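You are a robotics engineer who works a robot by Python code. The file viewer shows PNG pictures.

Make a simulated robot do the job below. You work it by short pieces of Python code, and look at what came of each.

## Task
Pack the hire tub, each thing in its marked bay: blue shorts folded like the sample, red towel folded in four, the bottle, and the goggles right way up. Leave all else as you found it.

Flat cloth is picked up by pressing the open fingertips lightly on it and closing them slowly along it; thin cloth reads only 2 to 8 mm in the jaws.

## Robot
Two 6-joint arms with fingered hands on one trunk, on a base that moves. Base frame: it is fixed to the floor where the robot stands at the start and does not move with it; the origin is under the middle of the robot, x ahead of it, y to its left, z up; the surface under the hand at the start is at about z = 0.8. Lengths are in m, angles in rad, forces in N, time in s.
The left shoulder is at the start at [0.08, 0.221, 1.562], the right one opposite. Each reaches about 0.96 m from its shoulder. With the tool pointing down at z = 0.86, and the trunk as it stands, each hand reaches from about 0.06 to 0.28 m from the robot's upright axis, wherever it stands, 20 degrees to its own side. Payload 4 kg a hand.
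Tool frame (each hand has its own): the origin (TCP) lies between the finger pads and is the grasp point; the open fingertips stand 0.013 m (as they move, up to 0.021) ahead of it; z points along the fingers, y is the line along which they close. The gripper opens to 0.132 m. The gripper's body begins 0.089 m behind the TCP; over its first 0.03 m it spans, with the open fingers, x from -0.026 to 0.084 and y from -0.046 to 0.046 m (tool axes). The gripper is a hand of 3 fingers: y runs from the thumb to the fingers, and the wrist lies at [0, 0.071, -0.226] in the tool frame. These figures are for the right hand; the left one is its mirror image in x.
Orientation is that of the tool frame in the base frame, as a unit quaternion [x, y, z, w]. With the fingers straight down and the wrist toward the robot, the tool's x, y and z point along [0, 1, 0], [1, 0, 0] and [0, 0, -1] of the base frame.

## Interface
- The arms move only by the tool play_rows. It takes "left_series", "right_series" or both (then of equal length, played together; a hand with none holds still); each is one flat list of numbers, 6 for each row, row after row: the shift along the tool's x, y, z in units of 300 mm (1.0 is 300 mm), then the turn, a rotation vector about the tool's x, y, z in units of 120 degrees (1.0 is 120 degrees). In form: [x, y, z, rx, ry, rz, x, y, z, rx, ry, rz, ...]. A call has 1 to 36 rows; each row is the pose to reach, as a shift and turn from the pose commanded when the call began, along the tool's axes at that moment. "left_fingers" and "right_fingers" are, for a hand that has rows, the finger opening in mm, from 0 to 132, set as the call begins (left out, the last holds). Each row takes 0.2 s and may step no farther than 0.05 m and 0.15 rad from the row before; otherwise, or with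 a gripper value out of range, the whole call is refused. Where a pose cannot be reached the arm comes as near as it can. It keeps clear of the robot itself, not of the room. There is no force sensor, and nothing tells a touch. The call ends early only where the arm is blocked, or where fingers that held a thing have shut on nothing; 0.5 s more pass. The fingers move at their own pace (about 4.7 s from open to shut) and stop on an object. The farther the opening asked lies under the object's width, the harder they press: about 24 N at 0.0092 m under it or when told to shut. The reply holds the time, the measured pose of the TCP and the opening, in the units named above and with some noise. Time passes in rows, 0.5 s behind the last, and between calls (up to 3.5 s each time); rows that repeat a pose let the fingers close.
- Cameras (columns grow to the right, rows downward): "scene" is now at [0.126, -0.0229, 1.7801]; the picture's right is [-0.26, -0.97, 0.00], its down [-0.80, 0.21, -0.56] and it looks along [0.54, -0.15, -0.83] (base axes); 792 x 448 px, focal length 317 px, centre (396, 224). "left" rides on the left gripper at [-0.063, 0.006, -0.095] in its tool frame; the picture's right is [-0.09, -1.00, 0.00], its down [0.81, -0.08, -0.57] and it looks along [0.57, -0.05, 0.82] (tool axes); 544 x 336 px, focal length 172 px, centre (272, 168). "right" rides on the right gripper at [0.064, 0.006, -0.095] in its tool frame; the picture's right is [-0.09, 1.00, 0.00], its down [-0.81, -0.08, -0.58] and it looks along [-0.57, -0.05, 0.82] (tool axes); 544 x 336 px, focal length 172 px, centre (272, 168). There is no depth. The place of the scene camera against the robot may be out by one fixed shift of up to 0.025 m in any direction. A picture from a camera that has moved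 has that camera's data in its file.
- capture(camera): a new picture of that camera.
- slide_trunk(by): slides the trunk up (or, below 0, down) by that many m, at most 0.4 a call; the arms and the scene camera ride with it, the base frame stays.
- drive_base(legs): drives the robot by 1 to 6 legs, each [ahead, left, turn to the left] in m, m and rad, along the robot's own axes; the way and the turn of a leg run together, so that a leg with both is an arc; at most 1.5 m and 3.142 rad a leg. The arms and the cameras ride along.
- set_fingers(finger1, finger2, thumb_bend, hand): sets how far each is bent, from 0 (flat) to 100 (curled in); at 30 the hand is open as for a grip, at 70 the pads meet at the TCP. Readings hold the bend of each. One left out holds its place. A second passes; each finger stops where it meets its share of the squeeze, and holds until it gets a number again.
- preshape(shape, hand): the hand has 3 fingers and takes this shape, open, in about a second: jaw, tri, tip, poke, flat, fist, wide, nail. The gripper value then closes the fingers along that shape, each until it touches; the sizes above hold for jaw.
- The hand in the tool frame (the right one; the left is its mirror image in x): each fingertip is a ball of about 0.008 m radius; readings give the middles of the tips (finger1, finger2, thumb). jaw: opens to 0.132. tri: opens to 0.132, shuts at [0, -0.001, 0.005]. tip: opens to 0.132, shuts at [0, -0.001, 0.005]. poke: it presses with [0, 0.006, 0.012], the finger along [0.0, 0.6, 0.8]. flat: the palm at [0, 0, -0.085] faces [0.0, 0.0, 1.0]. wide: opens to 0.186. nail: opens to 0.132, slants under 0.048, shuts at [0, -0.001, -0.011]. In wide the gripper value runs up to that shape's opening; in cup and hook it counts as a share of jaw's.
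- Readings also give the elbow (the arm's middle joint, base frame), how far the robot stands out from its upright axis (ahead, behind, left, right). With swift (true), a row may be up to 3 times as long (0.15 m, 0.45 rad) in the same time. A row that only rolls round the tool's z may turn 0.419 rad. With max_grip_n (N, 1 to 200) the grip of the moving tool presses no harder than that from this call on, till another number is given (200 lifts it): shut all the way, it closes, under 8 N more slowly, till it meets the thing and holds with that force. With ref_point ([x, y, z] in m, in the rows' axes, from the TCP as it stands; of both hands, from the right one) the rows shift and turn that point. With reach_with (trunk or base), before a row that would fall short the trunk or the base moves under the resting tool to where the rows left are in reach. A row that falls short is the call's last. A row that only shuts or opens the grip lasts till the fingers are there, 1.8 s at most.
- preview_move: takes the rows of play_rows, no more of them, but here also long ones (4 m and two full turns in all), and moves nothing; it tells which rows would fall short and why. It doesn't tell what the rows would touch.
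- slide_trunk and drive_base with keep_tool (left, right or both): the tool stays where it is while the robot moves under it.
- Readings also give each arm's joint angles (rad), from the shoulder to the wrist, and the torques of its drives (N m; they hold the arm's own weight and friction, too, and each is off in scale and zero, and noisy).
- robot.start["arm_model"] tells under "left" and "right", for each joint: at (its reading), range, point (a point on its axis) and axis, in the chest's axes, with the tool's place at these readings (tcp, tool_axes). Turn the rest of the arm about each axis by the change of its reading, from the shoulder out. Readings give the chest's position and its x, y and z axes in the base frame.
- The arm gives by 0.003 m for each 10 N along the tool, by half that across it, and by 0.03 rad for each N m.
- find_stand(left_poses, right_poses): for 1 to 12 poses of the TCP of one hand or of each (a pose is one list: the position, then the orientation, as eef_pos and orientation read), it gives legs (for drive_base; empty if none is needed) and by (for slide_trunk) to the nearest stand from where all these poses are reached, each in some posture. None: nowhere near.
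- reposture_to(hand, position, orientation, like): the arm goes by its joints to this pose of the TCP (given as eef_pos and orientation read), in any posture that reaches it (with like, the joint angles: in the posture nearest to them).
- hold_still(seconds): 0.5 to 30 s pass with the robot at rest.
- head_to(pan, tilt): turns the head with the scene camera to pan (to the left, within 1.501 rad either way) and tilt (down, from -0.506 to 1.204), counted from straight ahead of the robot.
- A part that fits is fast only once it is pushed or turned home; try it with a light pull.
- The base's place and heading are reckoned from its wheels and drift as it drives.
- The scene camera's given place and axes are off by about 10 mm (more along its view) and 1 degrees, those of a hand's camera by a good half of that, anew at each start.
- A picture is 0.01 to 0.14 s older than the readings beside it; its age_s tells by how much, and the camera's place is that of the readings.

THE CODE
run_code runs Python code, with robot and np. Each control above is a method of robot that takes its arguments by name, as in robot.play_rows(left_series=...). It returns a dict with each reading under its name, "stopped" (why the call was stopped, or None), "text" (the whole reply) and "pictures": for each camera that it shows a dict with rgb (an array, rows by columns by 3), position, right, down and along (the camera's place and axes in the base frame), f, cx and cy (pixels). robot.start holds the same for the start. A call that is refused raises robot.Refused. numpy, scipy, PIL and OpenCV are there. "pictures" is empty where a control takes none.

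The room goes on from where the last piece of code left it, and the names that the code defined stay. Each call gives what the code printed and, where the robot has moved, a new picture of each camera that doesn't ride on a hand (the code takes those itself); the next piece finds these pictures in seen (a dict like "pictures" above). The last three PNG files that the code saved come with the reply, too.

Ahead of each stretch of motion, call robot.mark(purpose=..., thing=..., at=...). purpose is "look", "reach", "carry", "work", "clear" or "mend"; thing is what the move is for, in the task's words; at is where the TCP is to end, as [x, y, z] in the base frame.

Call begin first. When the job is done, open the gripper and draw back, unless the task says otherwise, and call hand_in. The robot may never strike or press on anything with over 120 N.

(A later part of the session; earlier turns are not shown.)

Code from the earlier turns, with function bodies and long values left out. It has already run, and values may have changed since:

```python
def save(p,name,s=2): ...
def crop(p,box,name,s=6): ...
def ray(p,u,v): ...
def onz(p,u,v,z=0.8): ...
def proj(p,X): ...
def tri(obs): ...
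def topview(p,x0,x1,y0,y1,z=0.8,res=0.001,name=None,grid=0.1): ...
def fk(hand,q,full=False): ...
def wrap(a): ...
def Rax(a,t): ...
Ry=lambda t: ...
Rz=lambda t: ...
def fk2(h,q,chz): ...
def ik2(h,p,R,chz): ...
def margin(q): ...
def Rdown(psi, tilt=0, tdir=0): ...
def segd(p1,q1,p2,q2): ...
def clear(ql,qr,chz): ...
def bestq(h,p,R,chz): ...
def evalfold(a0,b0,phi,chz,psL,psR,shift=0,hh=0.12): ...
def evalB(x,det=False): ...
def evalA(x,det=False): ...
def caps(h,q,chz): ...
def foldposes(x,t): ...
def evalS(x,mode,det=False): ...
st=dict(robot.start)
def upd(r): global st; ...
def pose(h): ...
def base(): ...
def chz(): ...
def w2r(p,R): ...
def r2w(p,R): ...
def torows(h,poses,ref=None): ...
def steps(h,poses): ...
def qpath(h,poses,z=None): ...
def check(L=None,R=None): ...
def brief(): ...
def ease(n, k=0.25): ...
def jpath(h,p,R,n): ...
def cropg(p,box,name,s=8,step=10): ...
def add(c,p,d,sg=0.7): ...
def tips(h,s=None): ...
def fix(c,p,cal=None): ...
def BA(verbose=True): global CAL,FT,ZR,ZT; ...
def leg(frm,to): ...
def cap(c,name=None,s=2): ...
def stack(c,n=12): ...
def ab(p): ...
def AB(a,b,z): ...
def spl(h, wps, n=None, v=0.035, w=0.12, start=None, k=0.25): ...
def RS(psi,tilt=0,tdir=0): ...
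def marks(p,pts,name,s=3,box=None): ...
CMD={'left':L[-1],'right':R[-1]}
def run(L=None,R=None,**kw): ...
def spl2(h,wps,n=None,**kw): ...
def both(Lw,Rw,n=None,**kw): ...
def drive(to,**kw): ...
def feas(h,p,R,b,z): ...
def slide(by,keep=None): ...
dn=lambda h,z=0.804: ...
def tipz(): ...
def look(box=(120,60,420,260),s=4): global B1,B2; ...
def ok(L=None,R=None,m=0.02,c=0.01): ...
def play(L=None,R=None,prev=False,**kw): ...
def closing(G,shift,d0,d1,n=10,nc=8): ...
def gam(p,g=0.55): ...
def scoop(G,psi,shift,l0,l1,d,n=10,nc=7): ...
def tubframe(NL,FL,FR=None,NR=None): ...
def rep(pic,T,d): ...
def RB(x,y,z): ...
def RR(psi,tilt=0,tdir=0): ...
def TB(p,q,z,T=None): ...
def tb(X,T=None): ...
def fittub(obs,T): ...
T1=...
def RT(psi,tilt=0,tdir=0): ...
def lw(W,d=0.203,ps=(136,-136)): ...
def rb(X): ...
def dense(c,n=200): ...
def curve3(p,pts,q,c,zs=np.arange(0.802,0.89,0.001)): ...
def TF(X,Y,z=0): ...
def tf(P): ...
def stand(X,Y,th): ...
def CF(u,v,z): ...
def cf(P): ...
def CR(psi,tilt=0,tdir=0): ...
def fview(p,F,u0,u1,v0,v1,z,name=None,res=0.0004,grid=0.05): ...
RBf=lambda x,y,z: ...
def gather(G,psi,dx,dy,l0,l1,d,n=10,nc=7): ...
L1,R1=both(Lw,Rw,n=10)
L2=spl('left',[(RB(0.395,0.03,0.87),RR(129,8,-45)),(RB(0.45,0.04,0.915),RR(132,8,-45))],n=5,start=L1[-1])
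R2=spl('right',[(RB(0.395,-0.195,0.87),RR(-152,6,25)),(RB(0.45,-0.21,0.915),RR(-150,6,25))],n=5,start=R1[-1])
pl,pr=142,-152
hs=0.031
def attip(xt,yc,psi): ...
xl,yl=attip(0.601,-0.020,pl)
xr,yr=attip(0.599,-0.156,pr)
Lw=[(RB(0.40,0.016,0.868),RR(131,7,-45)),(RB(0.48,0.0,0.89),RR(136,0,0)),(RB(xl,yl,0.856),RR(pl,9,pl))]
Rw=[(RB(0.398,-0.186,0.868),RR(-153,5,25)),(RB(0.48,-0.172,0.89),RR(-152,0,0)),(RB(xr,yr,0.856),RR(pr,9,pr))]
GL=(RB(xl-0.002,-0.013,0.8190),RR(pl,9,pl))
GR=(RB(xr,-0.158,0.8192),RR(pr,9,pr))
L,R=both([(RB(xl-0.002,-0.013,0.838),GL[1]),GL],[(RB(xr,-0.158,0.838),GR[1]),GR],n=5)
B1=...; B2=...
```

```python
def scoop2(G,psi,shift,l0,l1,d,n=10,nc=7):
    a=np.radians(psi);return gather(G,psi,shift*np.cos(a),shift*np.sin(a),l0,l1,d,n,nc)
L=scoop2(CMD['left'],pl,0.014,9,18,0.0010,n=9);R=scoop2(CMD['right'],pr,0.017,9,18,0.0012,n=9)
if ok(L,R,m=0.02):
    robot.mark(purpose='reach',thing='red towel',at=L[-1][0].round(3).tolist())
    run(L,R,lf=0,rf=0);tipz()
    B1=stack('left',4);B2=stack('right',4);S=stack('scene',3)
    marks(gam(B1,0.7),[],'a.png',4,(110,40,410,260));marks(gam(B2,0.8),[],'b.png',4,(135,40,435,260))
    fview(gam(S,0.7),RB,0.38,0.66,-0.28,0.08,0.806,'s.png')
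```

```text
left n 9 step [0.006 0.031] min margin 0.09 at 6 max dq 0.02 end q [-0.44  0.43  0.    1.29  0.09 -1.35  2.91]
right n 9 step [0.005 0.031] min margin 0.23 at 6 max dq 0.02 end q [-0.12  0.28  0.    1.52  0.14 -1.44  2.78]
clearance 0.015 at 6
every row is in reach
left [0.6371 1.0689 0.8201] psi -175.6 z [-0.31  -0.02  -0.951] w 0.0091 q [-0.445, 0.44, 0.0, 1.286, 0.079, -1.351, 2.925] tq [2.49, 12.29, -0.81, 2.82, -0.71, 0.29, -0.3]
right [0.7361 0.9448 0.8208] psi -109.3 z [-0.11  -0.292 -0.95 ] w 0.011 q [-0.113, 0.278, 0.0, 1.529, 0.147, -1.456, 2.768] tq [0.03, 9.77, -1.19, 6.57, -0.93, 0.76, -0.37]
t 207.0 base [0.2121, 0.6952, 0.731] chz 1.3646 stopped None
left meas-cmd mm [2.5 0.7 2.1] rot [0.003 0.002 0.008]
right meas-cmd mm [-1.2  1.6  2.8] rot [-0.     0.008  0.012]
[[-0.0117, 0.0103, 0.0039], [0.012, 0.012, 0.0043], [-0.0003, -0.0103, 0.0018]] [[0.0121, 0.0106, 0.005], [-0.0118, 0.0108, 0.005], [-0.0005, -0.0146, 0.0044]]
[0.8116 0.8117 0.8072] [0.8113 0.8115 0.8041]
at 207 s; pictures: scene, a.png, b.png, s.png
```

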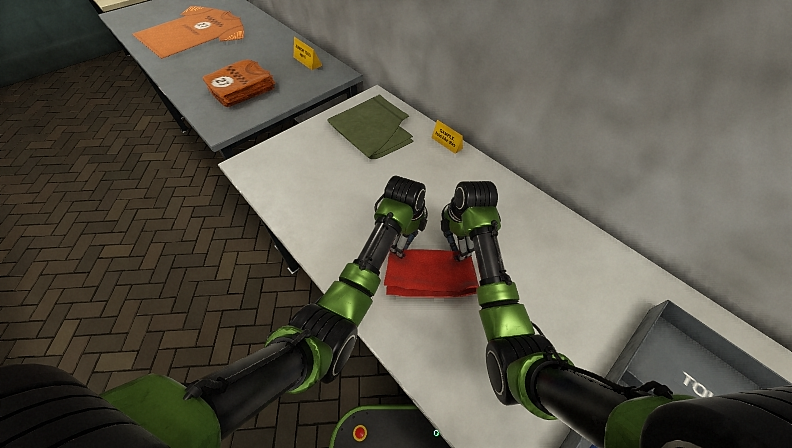

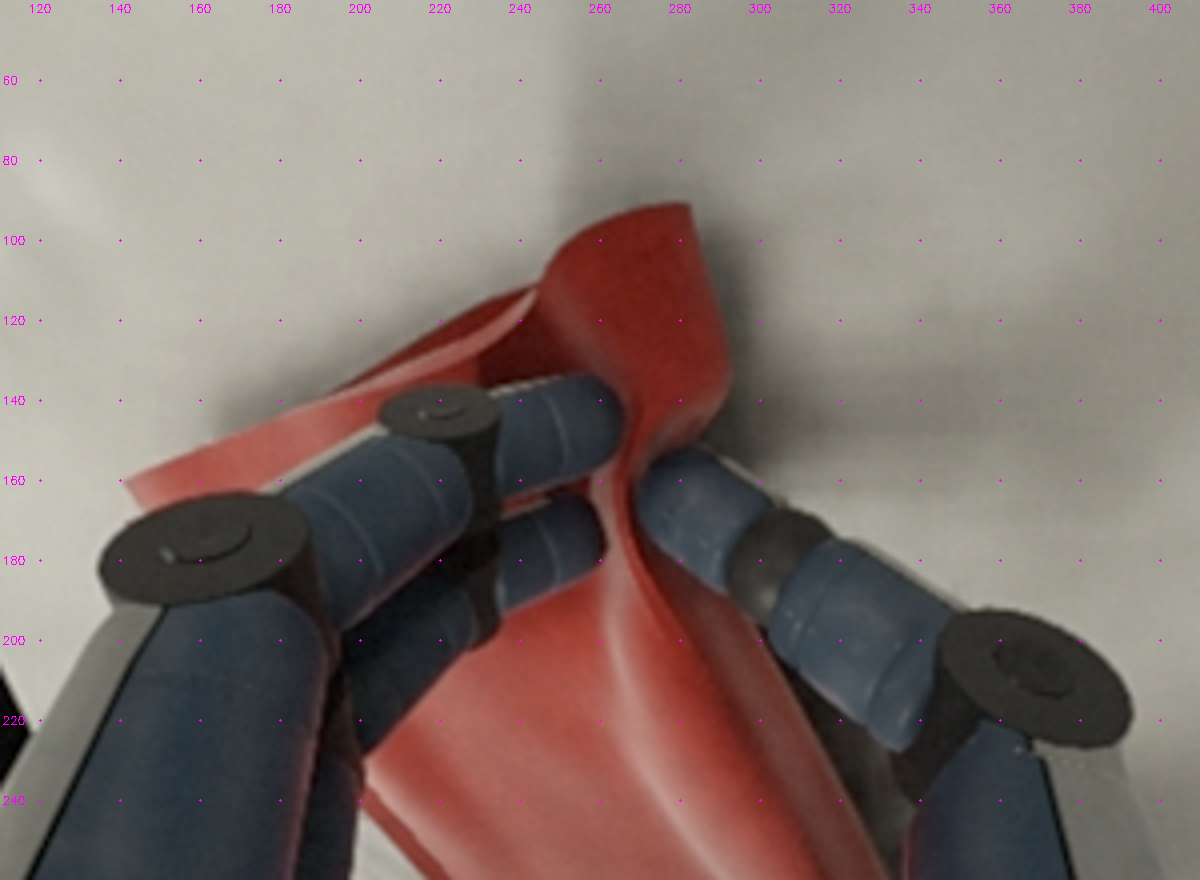

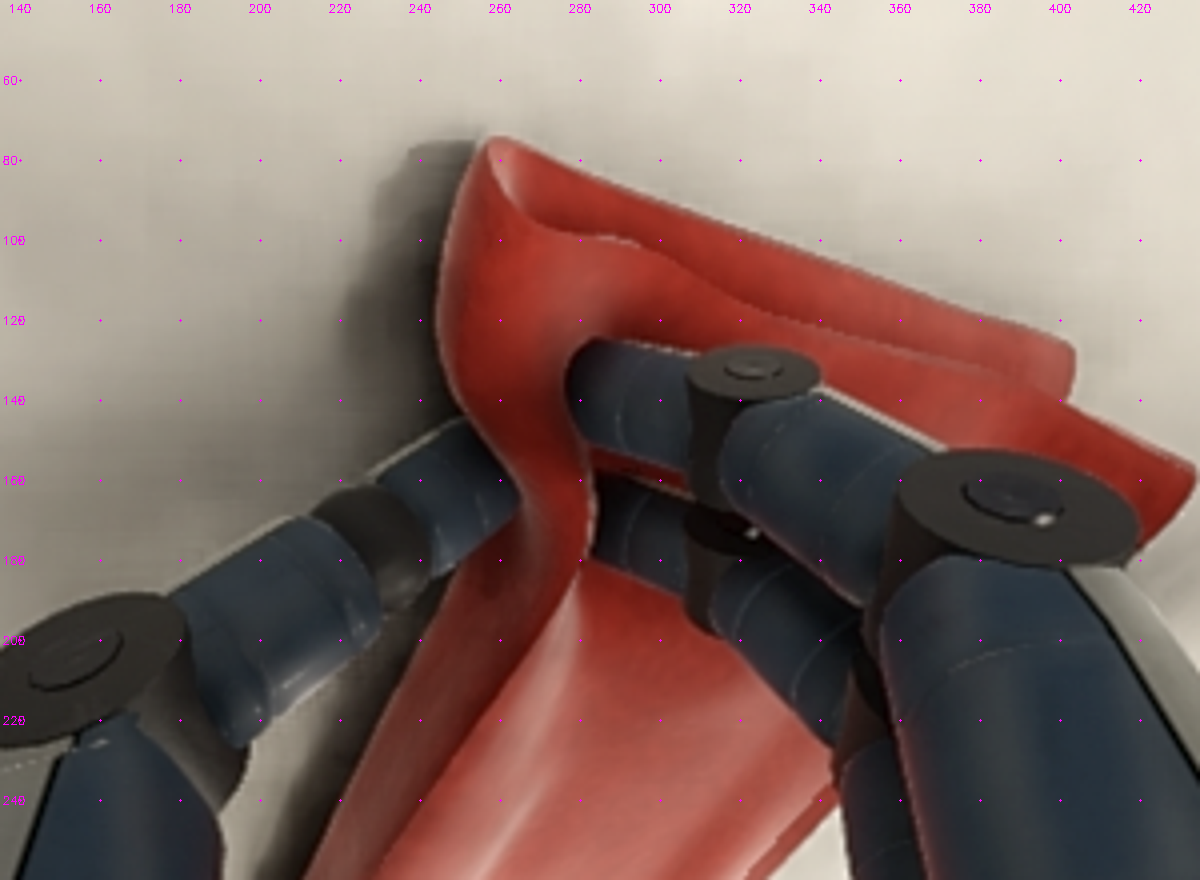

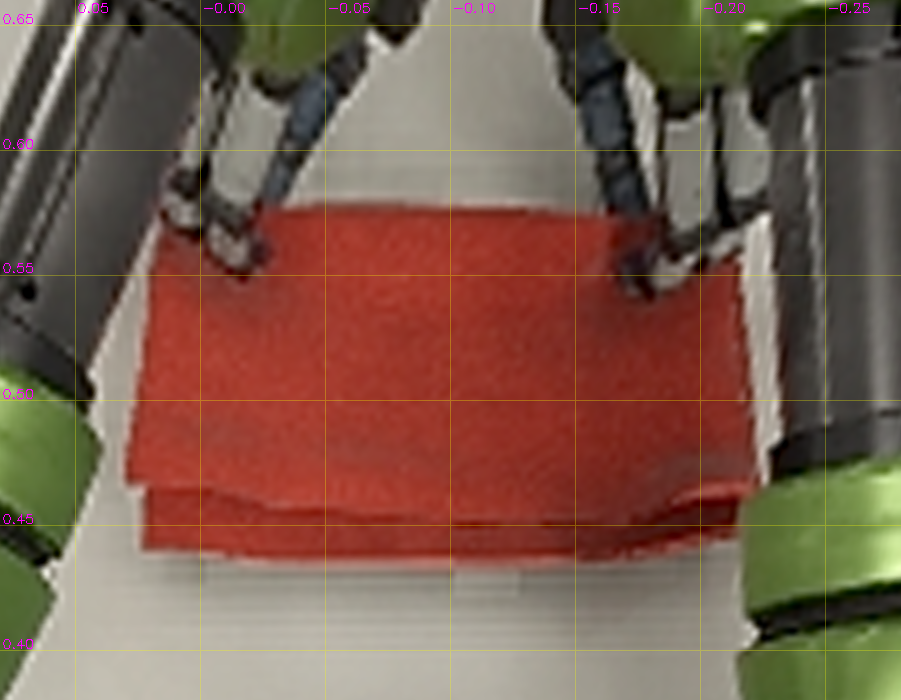

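```python
Lw=[(RB(0.556,-0.004,0.865),RR(142,12,142)),(RB(0.55,0.02,0.95),RR(143,3,142)),(RB(0.57,0.080,1.03),RR(146,3,0))]
Rw=[(RB(0.548,-0.165,0.865),RR(-152,12,-152)),(RB(0.545,-0.141,0.95),RR(-151,3,-152)),(RB(0.57,-0.081,1.03),RR(-148,3,0))]
L,R=both(Lw,Rw,n=11)
print(np.round([np.linalg.norm(a[0]-b[0]) for a,b in zip(L,R)],3))
if ok(L,R,m=0.02):
    robot.mark(purpose='carry',thing='red towel',at=L[-1][0].round(3).tolist())
    run(L,R)
    B1=stack('left',4);B2=stack('right',4);S=stack('scene',4)
    marks(gam(B1,0.7),[],'a.png',4,(110,40,410,260));marks(gam(B2,0.8),[],'b.png',4,(135,40,435,260))
    marks(gam(S,0.7),[],'s.png',6,(300,140,490,300))
```

```text
[0.162 0.161 0.161 0.161 0.161 0.161 0.161 0.161 0.161 0.161 0.161]
left n 11 step [0.026 0.052] min margin 0.08 at 3 max dq 0.11 end q [-0.24  0.37  0.    2.02  0.22 -1.67  2.88]
right n 11 step [0.026 0.052] min margin 0.10 at 10 max dq 0.10 end q [-0.24  0.36  0.    2.03  0.19 -1.67  2.9 ]
clearance 0.018 at 0
every row is in reach
left [0.5838 1.1346 1.0274] psi -171.6 z [ 0.042  0.04  -0.998] w 0.0086 q [-0.25, 0.358, 0.0, 2.033, 0.202, -1.665, 2.889] tq [2.36, 14.52, -1.11, 4.31, -0.65, 0.23, -0.26]
right [0.6897 1.0171 1.0284] psi -105.6 z [ 0.032  0.028 -0.999] w 0.01 q [-0.237, 0.363, 0.0, 2.033, 0.199, -1.679, 2.904] tq [-0.14, 13.94, 0.07, 8.59, -0.81, 0.73, -0.37]
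t 210.2 base [0.2121, 0.6952, 0.731] chz 1.3645 stopped None
left meas-cmd mm [ 0.7 -0.7 -2.6] rot [ 0.005 -0.004  0.01 ]
right meas-cmd mm [-0.8  1.7 -1.6] rot [-0.007  0.007  0.008]
at 211 s; pictures: scene, a.png, b.png, s.png
```

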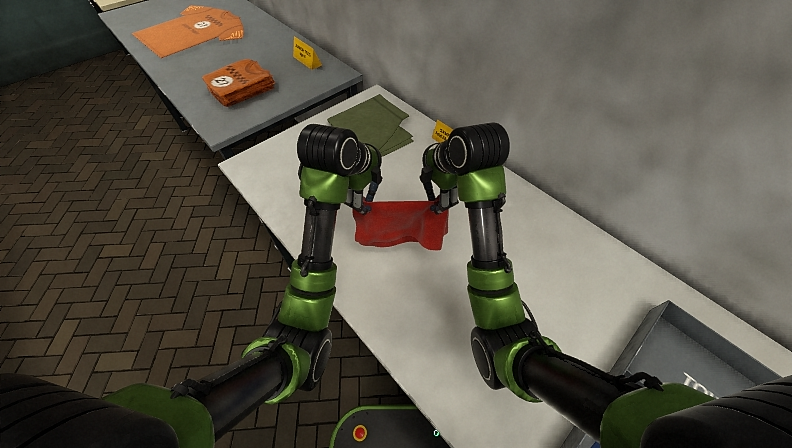

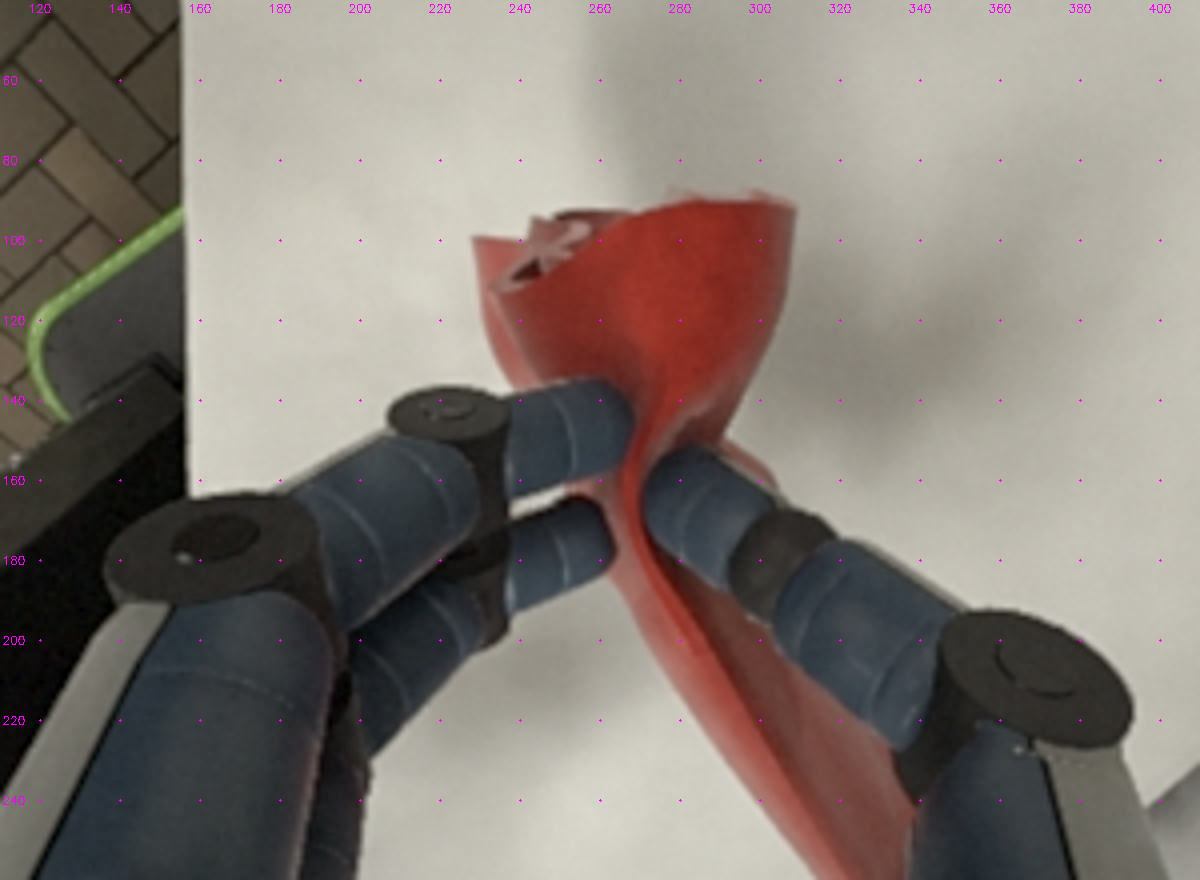

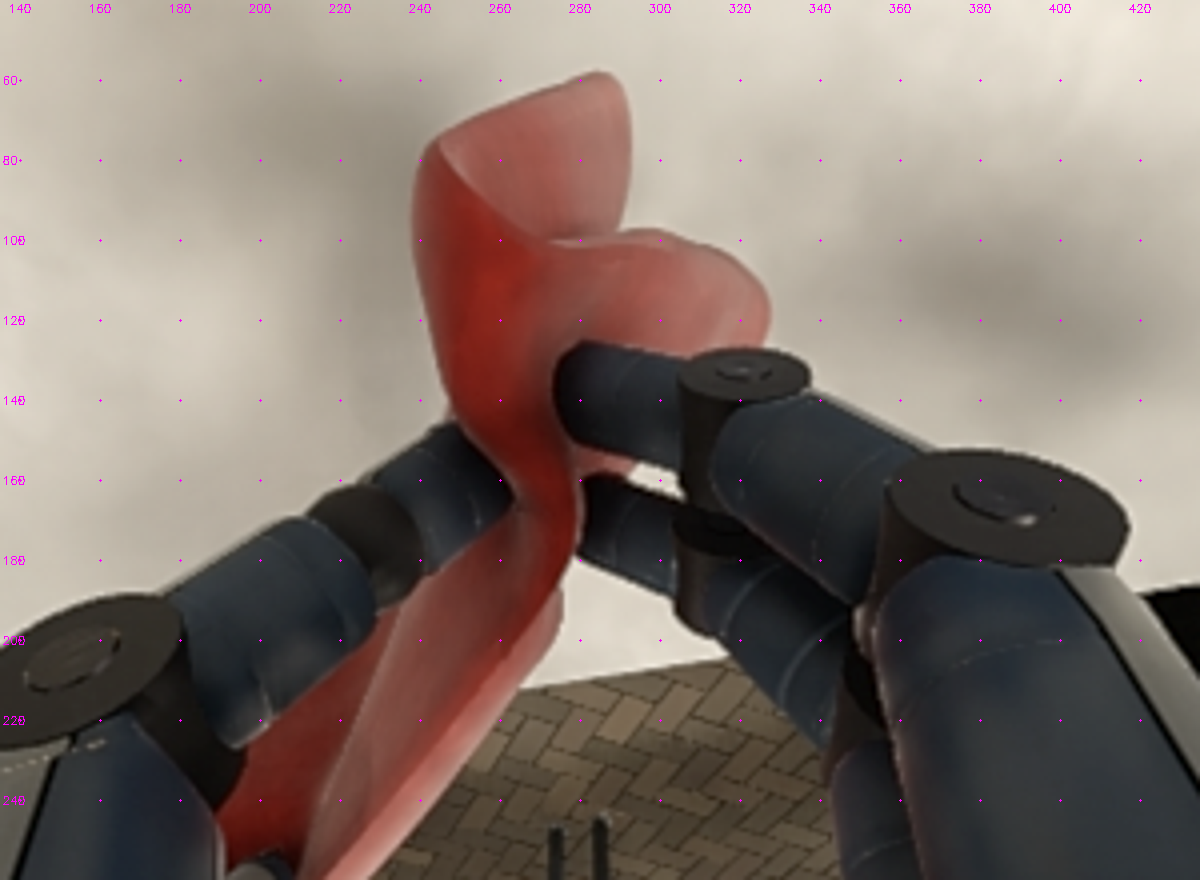

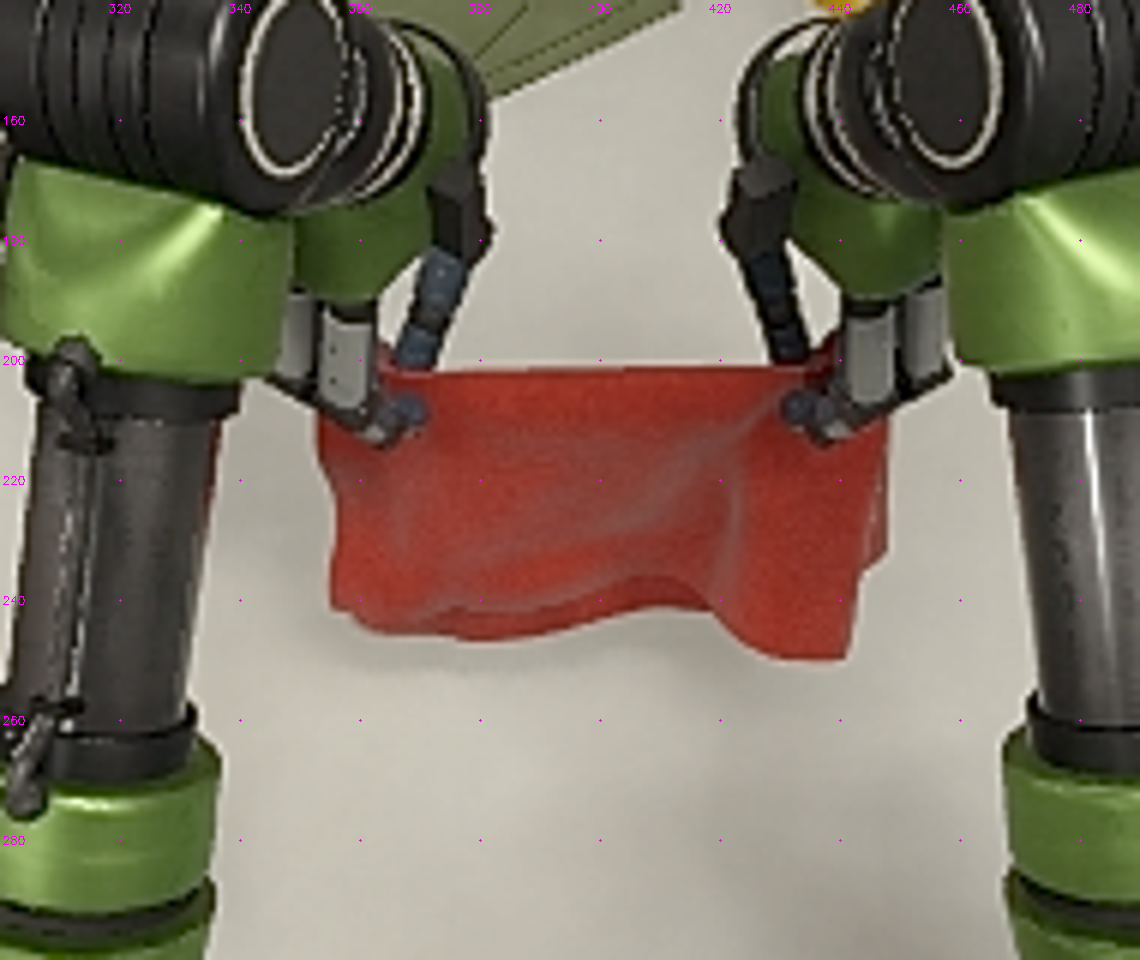

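```python
FLc=onz(S,668,301,0.866);print(tf(FLc).round(3),tb(FLc).round(3),tb(onz(S,580,418,0.866)).round(3))
pdir=T1[1];stp=FLc+pdir*(-0.56-0.215)+T1[2]*(-0.186);s3=[stp[0],stp[1],np.arctan2(pdir[1],pdir[0])-0.01];print(s3,tf(stp),leg(st['robot x, y, heading'],s3))
o_=np.array([s3[0],s3[1],0])+Rz(s3[2])@rb(pose('left')[0])
robot.mark(purpose='carry',thing='red towel',at=o_.round(3).tolist())
drive(s3)
B1=stack('left',4);B2=stack('right',4);S=stack('scene',4)
rim=[TB(p,q,0.866) for p in (0,0.56) for q in (0,-0.492)]
marks(gam(S,0.7),rim,'s.png',4,(260,130,600,400));marks(gam(B1,0.7),rim,'a.png',2);marks(gam(B2,0.7),rim,'b.png',2)
```

```text
[ 0.6   -0.945  0.866] [ 0.558 -0.015  0.866] [0.181 0.008 0.866]
[np.float64(0.16491781842179692), np.float64(0.35468307596258836), np.float64(-0.09050882729755207)] [-0.1743 -1.133   0.866 ] [-0.15633721082158622, -0.3171960404411549, -0.8215088272975519]
left [0.738  0.384  1.0281] psi 141.2 z [ 0.057 -0.004 -0.998] w 0.0082 q [-0.251, 0.358, 0.0, 2.033, 0.202, -1.663, 2.89] tq [2.9, 14.43, -0.8, 4.21, -0.78, 0.27, -0.37]
right [0.7234 0.2276 1.0283] psi -152.8 z [ 0.045 -0.004 -0.999] w 0.0098 q [-0.239, 0.361, 0.0, 2.033, 0.201, -1.676, 2.902] tq [0.9, 14.46, -0.28, 7.12, -1.05, 0.64, -0.36]
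t 214.0 base [0.1643, 0.36, -0.088] chz 1.3646 stopped None
[array([-1.1, -5.6, -1.9]), array([-1.6, -1.6, -1.7])]
at 215 s; pictures: scene, s.png, a.png, b.png
```

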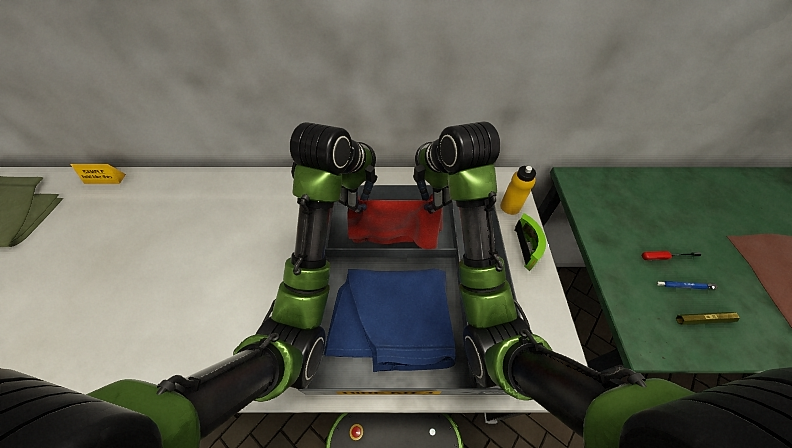

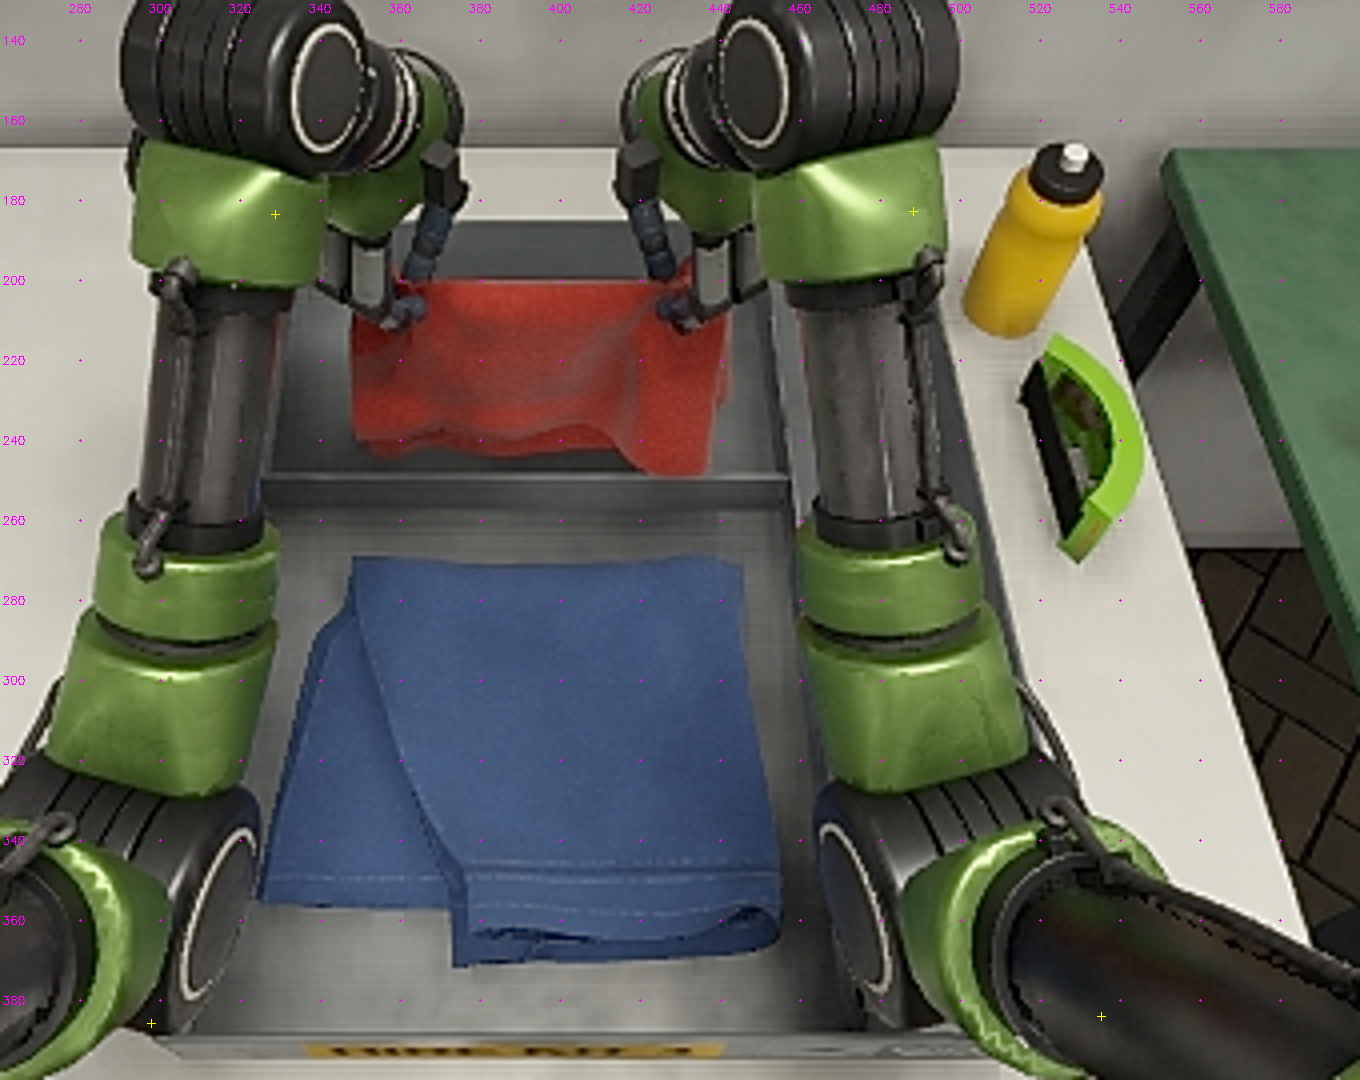

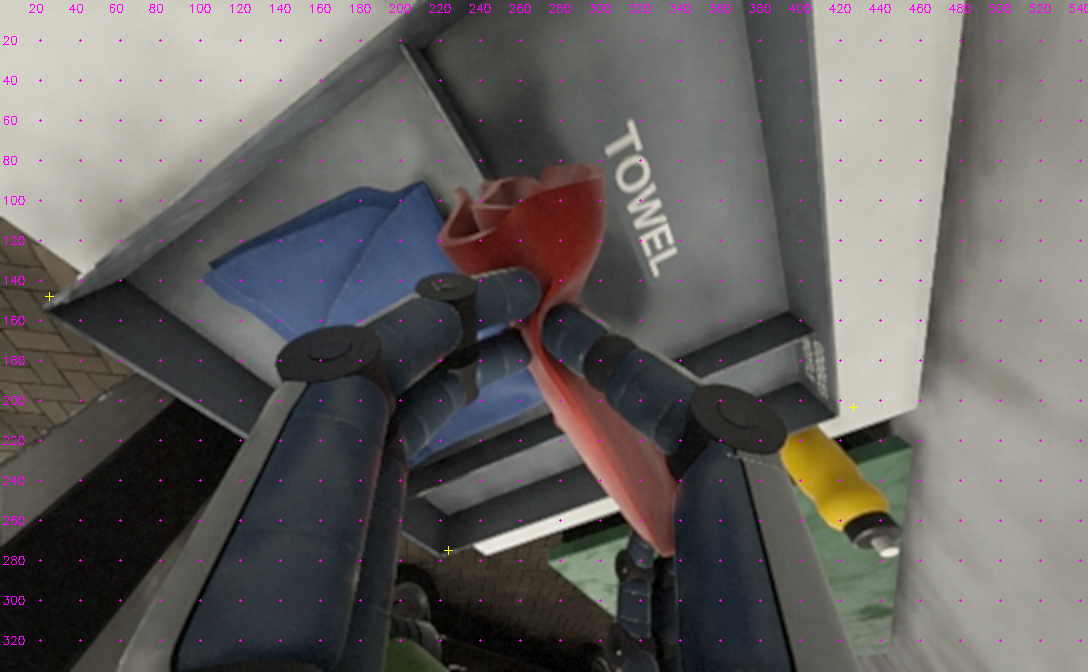

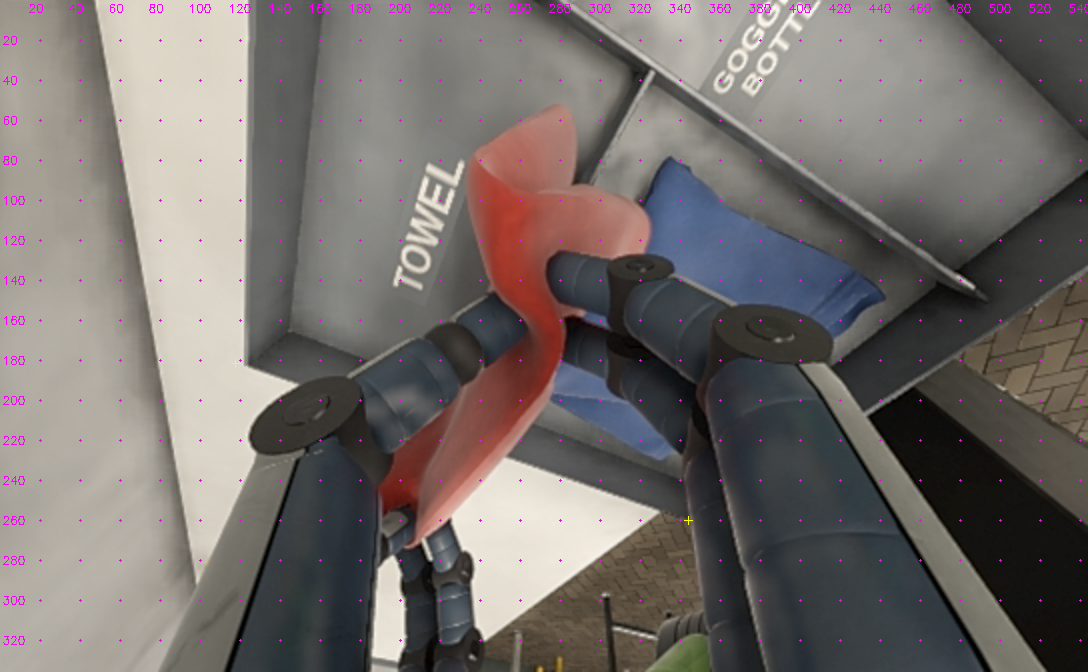

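```python
for h in CMD: CMD[h]=(pose(h)[0]+[0,0,0.0015],CMD[h][1])
T1=fittub([(B1,'NL',21,153),(B1,'FR',419,208),(B1,'NR',222,278),(B2,'FL',123.5,182.5)],T1);hd=np.degrees(np.arctan2(T1[1][1],T1[1][0]))
print('div',tb(onz(B1,201,22,0.85)).round(3),tb(onz(B2,326,35.5,0.85)).round(3),tb(onz(S,400,249,0.85)).round(3))
print('far rim',[tb(onz(B1,u,v,0.866)).round(3) for u,v in [(406,2),(413,110)]],[tb(onz(B2,u,v,0.866)).round(3) for u,v in [(126,2),(124,100)]])
print('hands',tb(pose('left')[0]).round(3),tb(pose('right')[0]).round(3),'robot',tb(base()[0]).round(3))
for o in [[(S,437,248),(B2,325,120)],[(S,442,229),(B2,281,53)],[(S,349,239),(B1,228,94)]]:
    X,r=tri(o);print(tb(X).round(3),r)
print('shorts far edge',tb(onz(B2,334,78,0.825)).round(3),tb(onz(B1,212,91,0.825)).round(3))
for x in (0.51,0.69,0.71,0.73):
  for z in (0.83,0.98):
    print(x,z,[t for t in range(-25,31,5) if bestq('left',np.array([x,0.08,z]),Rdown(146,t,0),chz())[1]>0.05])
```

```text
[ 0.385   0.5372 -0.0864] [ 0.8 -0.4  0.6 -0.2 -1.4 -0.9  0.8 -0.1]
div [ 0.345 -0.006  0.85 ] [ 0.345 -0.368  0.85 ] [ 0.349 -0.212  0.85 ]
far rim [array([ 0.56 , -0.104,  0.866]), array([ 0.56 , -0.241,  0.866])] [array([ 0.561, -0.291,  0.866]), array([ 0.562, -0.174,  0.866])]
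hands [ 0.365 -0.122  1.028] [ 0.364 -0.279  1.028] robot [-0.205 -0.196  0.   ]
[ 0.31  -0.298  0.924] [array([-1.5, -0.4]), array([ 2.8, -2.3])]
[ 0.386 -0.326  0.891] [array([0.6, 0.1]), array([-0.9,  1.3])]
[ 0.34  -0.082  0.914] [array([0., 0.]), array([-0.1, -0.1])]
shorts far edge [ 0.3   -0.336  0.825] [ 0.299 -0.073  0.825]
0.51 0.83 [-25, -20, -15, -10, -5, 0, 5, 10, 15, 20, 25, 30]
0.51 0.98 [-10, -5, 0, 5, 10, 15, 20, 25, 30]
0.69 0.83 [-20, -15, -10, -5, 0, 5, 10, 15, 20, 25, 30]
0.69 0.98 [-25, -20, -15, -10, -5, 0, 5, 10, 15, 20, 25, 30]
0.71 0.83 [-15, -10, -5, 0, 5, 10, 15, 20, 25, 30]
0.71 0.98 [-25, -20, -15, -10, -5, 0, 5, 10, 15, 20, 25, 30]
0.73 0.83 [-10, -5, 0, 5, 10, 15, 20, 25, 30]
0.73 0.98 [-25, -20, -15, -10, -5, 0, 5, 10, 15, 20, 25, 30]
at 215 s; pictures: none, as the robot has not moved
```

```python
ql,qr=-0.107,-0.265
path=[(0.312,1.005,4),(0.305,0.968,4),(0.36,0.944,0),(0.43,0.905,-5),(0.472,0.868,-9),(0.488,0.848,-10)]
Lw=[(TB(p,ql,z),RT(146,t,0)) for p,z,t in path];Rw=[(TB(p,qr,z),RT(-148,t,0)) for p,z,t in path]
L,R=both(Lw,Rw,n=20)
if ok(L,R,m=0.02):
    robot.mark(purpose='carry',thing='red towel',at=L[-1][0].round(3).tolist())
    run(L,R)
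    B1=stack('left',4);B2=stack('right',4);S=stack('scene',4)
    marks(gam(S,0.7),[],'s.png',6,(305,150,495,290));marks(gam(B1,0.7),[],'a.png',2);marks(gam(B2,0.7),[],'b.png',2)
```

```text
left n 20 step [0.023 0.023] min margin 0.11 at 1 max dq 0.11 end q [-0.15  0.65  0.    1.01  0.32 -1.2   2.69]
right n 20 step [0.023 0.023] min margin 0.06 at 3 max dq 0.11 end q [-0.19  0.66  0.    0.99  0.28 -1.17  2.76]
clearance 0.057 at 0
every row is in reach
left [0.863  0.3885 0.8462] psi 140.9 z [-0.169  0.012 -0.986] w 0.0084 q [-0.152, 0.632, 0.0, 1.04, 0.319, -1.199, 2.697] tq [2.91, 19.81, -0.81, 5.4, -0.41, 0.32, -0.23]
right [0.8466 0.234  0.8447] psi -152.0 z [-0.178  0.014 -0.984] w 0.01 q [-0.199, 0.648, 0.0, 1.011, 0.286, -1.178, 2.756] tq [0.02, 20.17, -0.07, 8.48, -0.78, 0.59, -0.27]
t 221.1 base [0.1643, 0.36, -0.088] chz 1.3645 stopped None
left meas-cmd mm [ 1.1  0.  -1.8] rot [-0.003 -0.004  0.004]
right meas-cmd mm [-1.7  2.9 -3.3] rot [0.001 0.005 0.01 ]
at 221 s; pictures: scene, s.png, a.png, b.png
```

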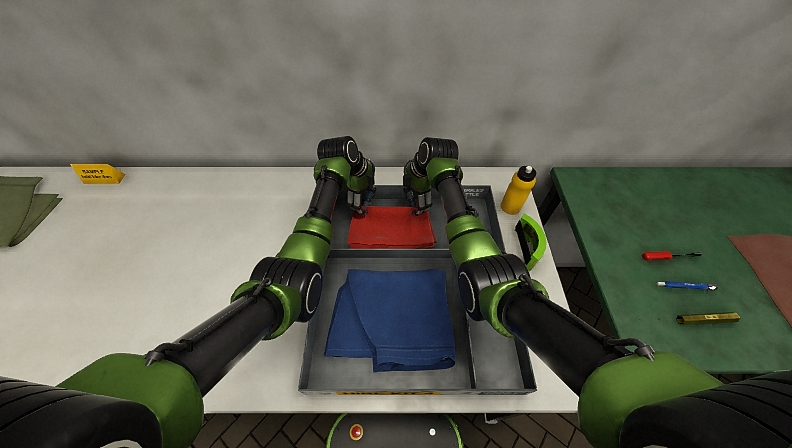

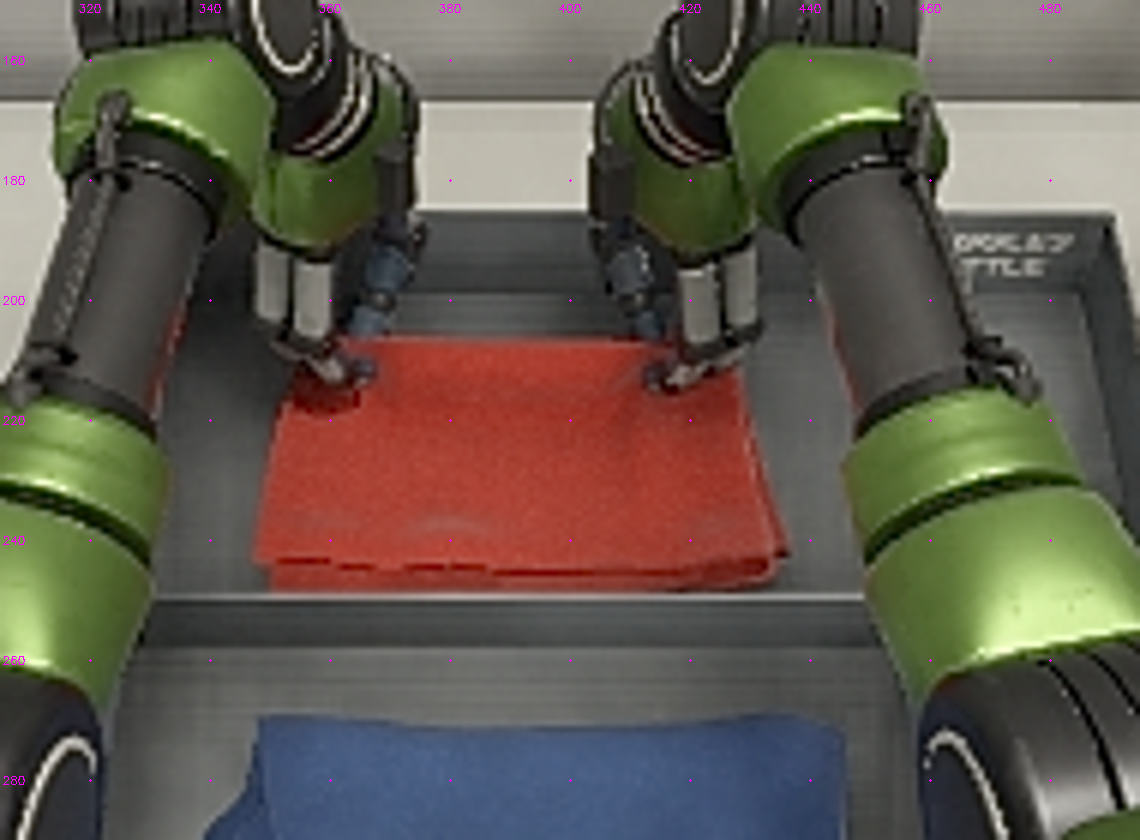

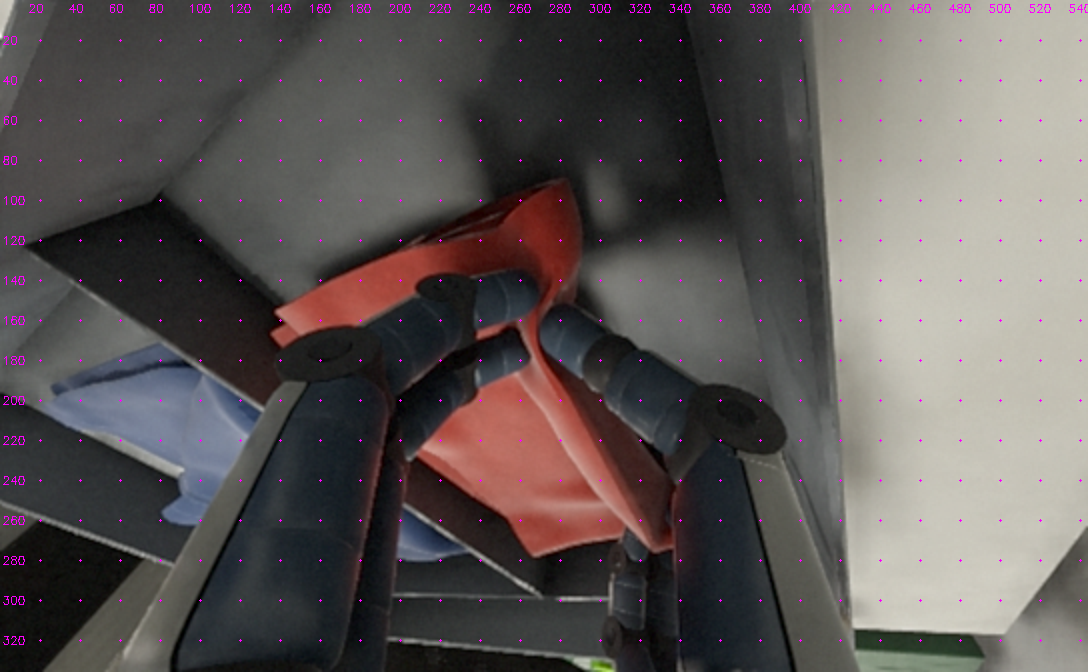

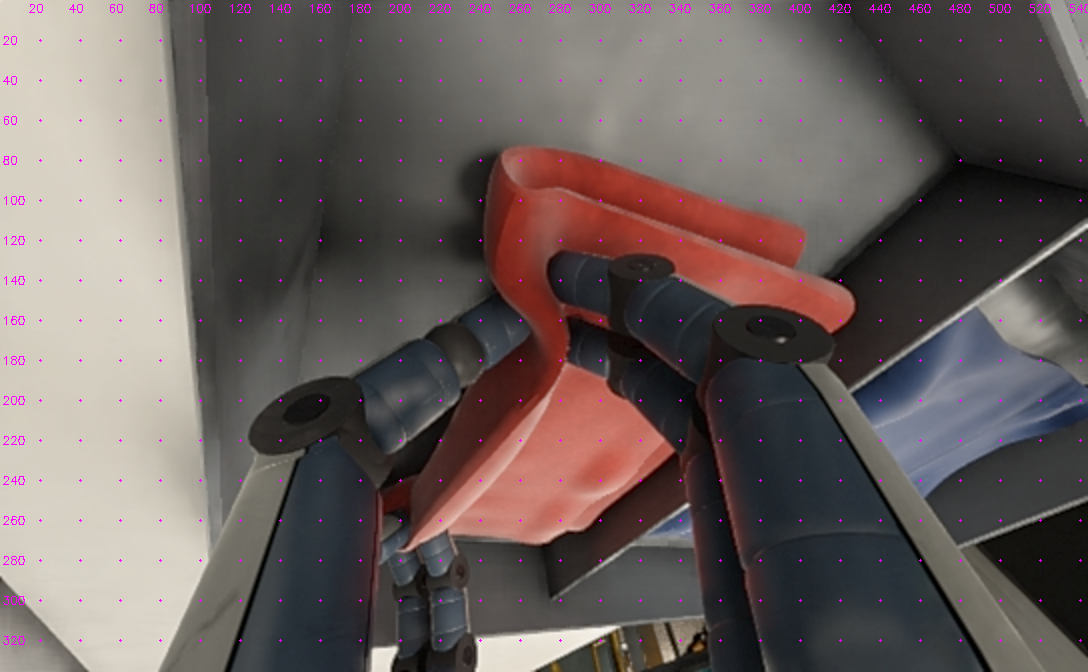

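```python
L,R=both([(TB(0.494,ql,0.835),RT(146,-10,0))],[(TB(0.494,qr,0.836),RT(-148,-10,0))],n=3)
if ok(L,R,m=0.02):
    robot.mark(purpose='carry',thing='red towel',at=L[-1][0].round(3).tolist())
    run(L,R,quiet=True)
    L,R=both([(TB(0.495,ql,0.838),RT(146,-5,0))],[(TB(0.495,qr,0.839),RT(-148,-5,0))],n=4)
    robot.mark(purpose='clear',thing='red towel',at=L[-1][0].round(3).tolist())
    run(L,R,lf=42,rf=42)
    B1=stack('left',4);B2=stack('right',4);S=stack('scene',4)
    marks(gam(S,0.7),[],'s.png',6,(305,150,495,290));marks(gam(B1,0.7),[],'a.png',2);marks(gam(B2,0.7),[],'b.png',2)
    print([tb(t).round(4) for t in tips('left')],[tb(t).round(4) for t in tips('right')])
```

```text
left n 3 step [0.006 0.006] min margin 0.32 at 0 max dq 0.05 end q [-0.15  0.67  0.    0.93  0.33 -1.14  2.67]
right n 3 step [0.005 0.011] min margin 0.25 at 0 max dq 0.04 end q [-0.19  0.68  0.    0.91  0.29 -1.12  2.74]
clearance 0.058 at 0
every row is in reach
left [0.87   0.3895 0.8367] psi 141.3 z [-0.084  0.008 -0.996] w 0.0418 q [-0.155, 0.586, 0.0, 1.082, 0.312, -1.115, 2.67] tq [0.83, 19.28, -0.86, 5.66, 0.25, 0.31, 0.02]
right [0.8537 0.2322 0.8371] psi -152.4 z [-0.092  0.009 -0.996] w 0.0425 q [-0.201, 0.602, 0.0, 1.058, 0.281, -1.098, 2.733] tq [-1.43, 19.03, -0.46, 9.2, -0.19, 0.62, -0.05]
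t 224.5 base [0.1643, 0.36, -0.088] chz 1.3645 stopped None
left meas-cmd mm [ 1.1  1.6 -1.3] rot [ 0.001 -0.003  0.006]
right meas-cmd mm [-1.5  1.7 -1.9] rot [0.003 0.006 0.008]
[array([ 0.4778, -0.0783,  0.833 ]), array([ 0.4653, -0.0993,  0.8345]), array([ 0.5209, -0.122 ,  0.829 ])] [array([ 0.4745, -0.2898,  0.8333]), array([ 0.4623, -0.2686,  0.8357]), array([ 0.5184, -0.2476,  0.8308])]
at 224 s; pictures: scene, s.png, a.png, b.png
```

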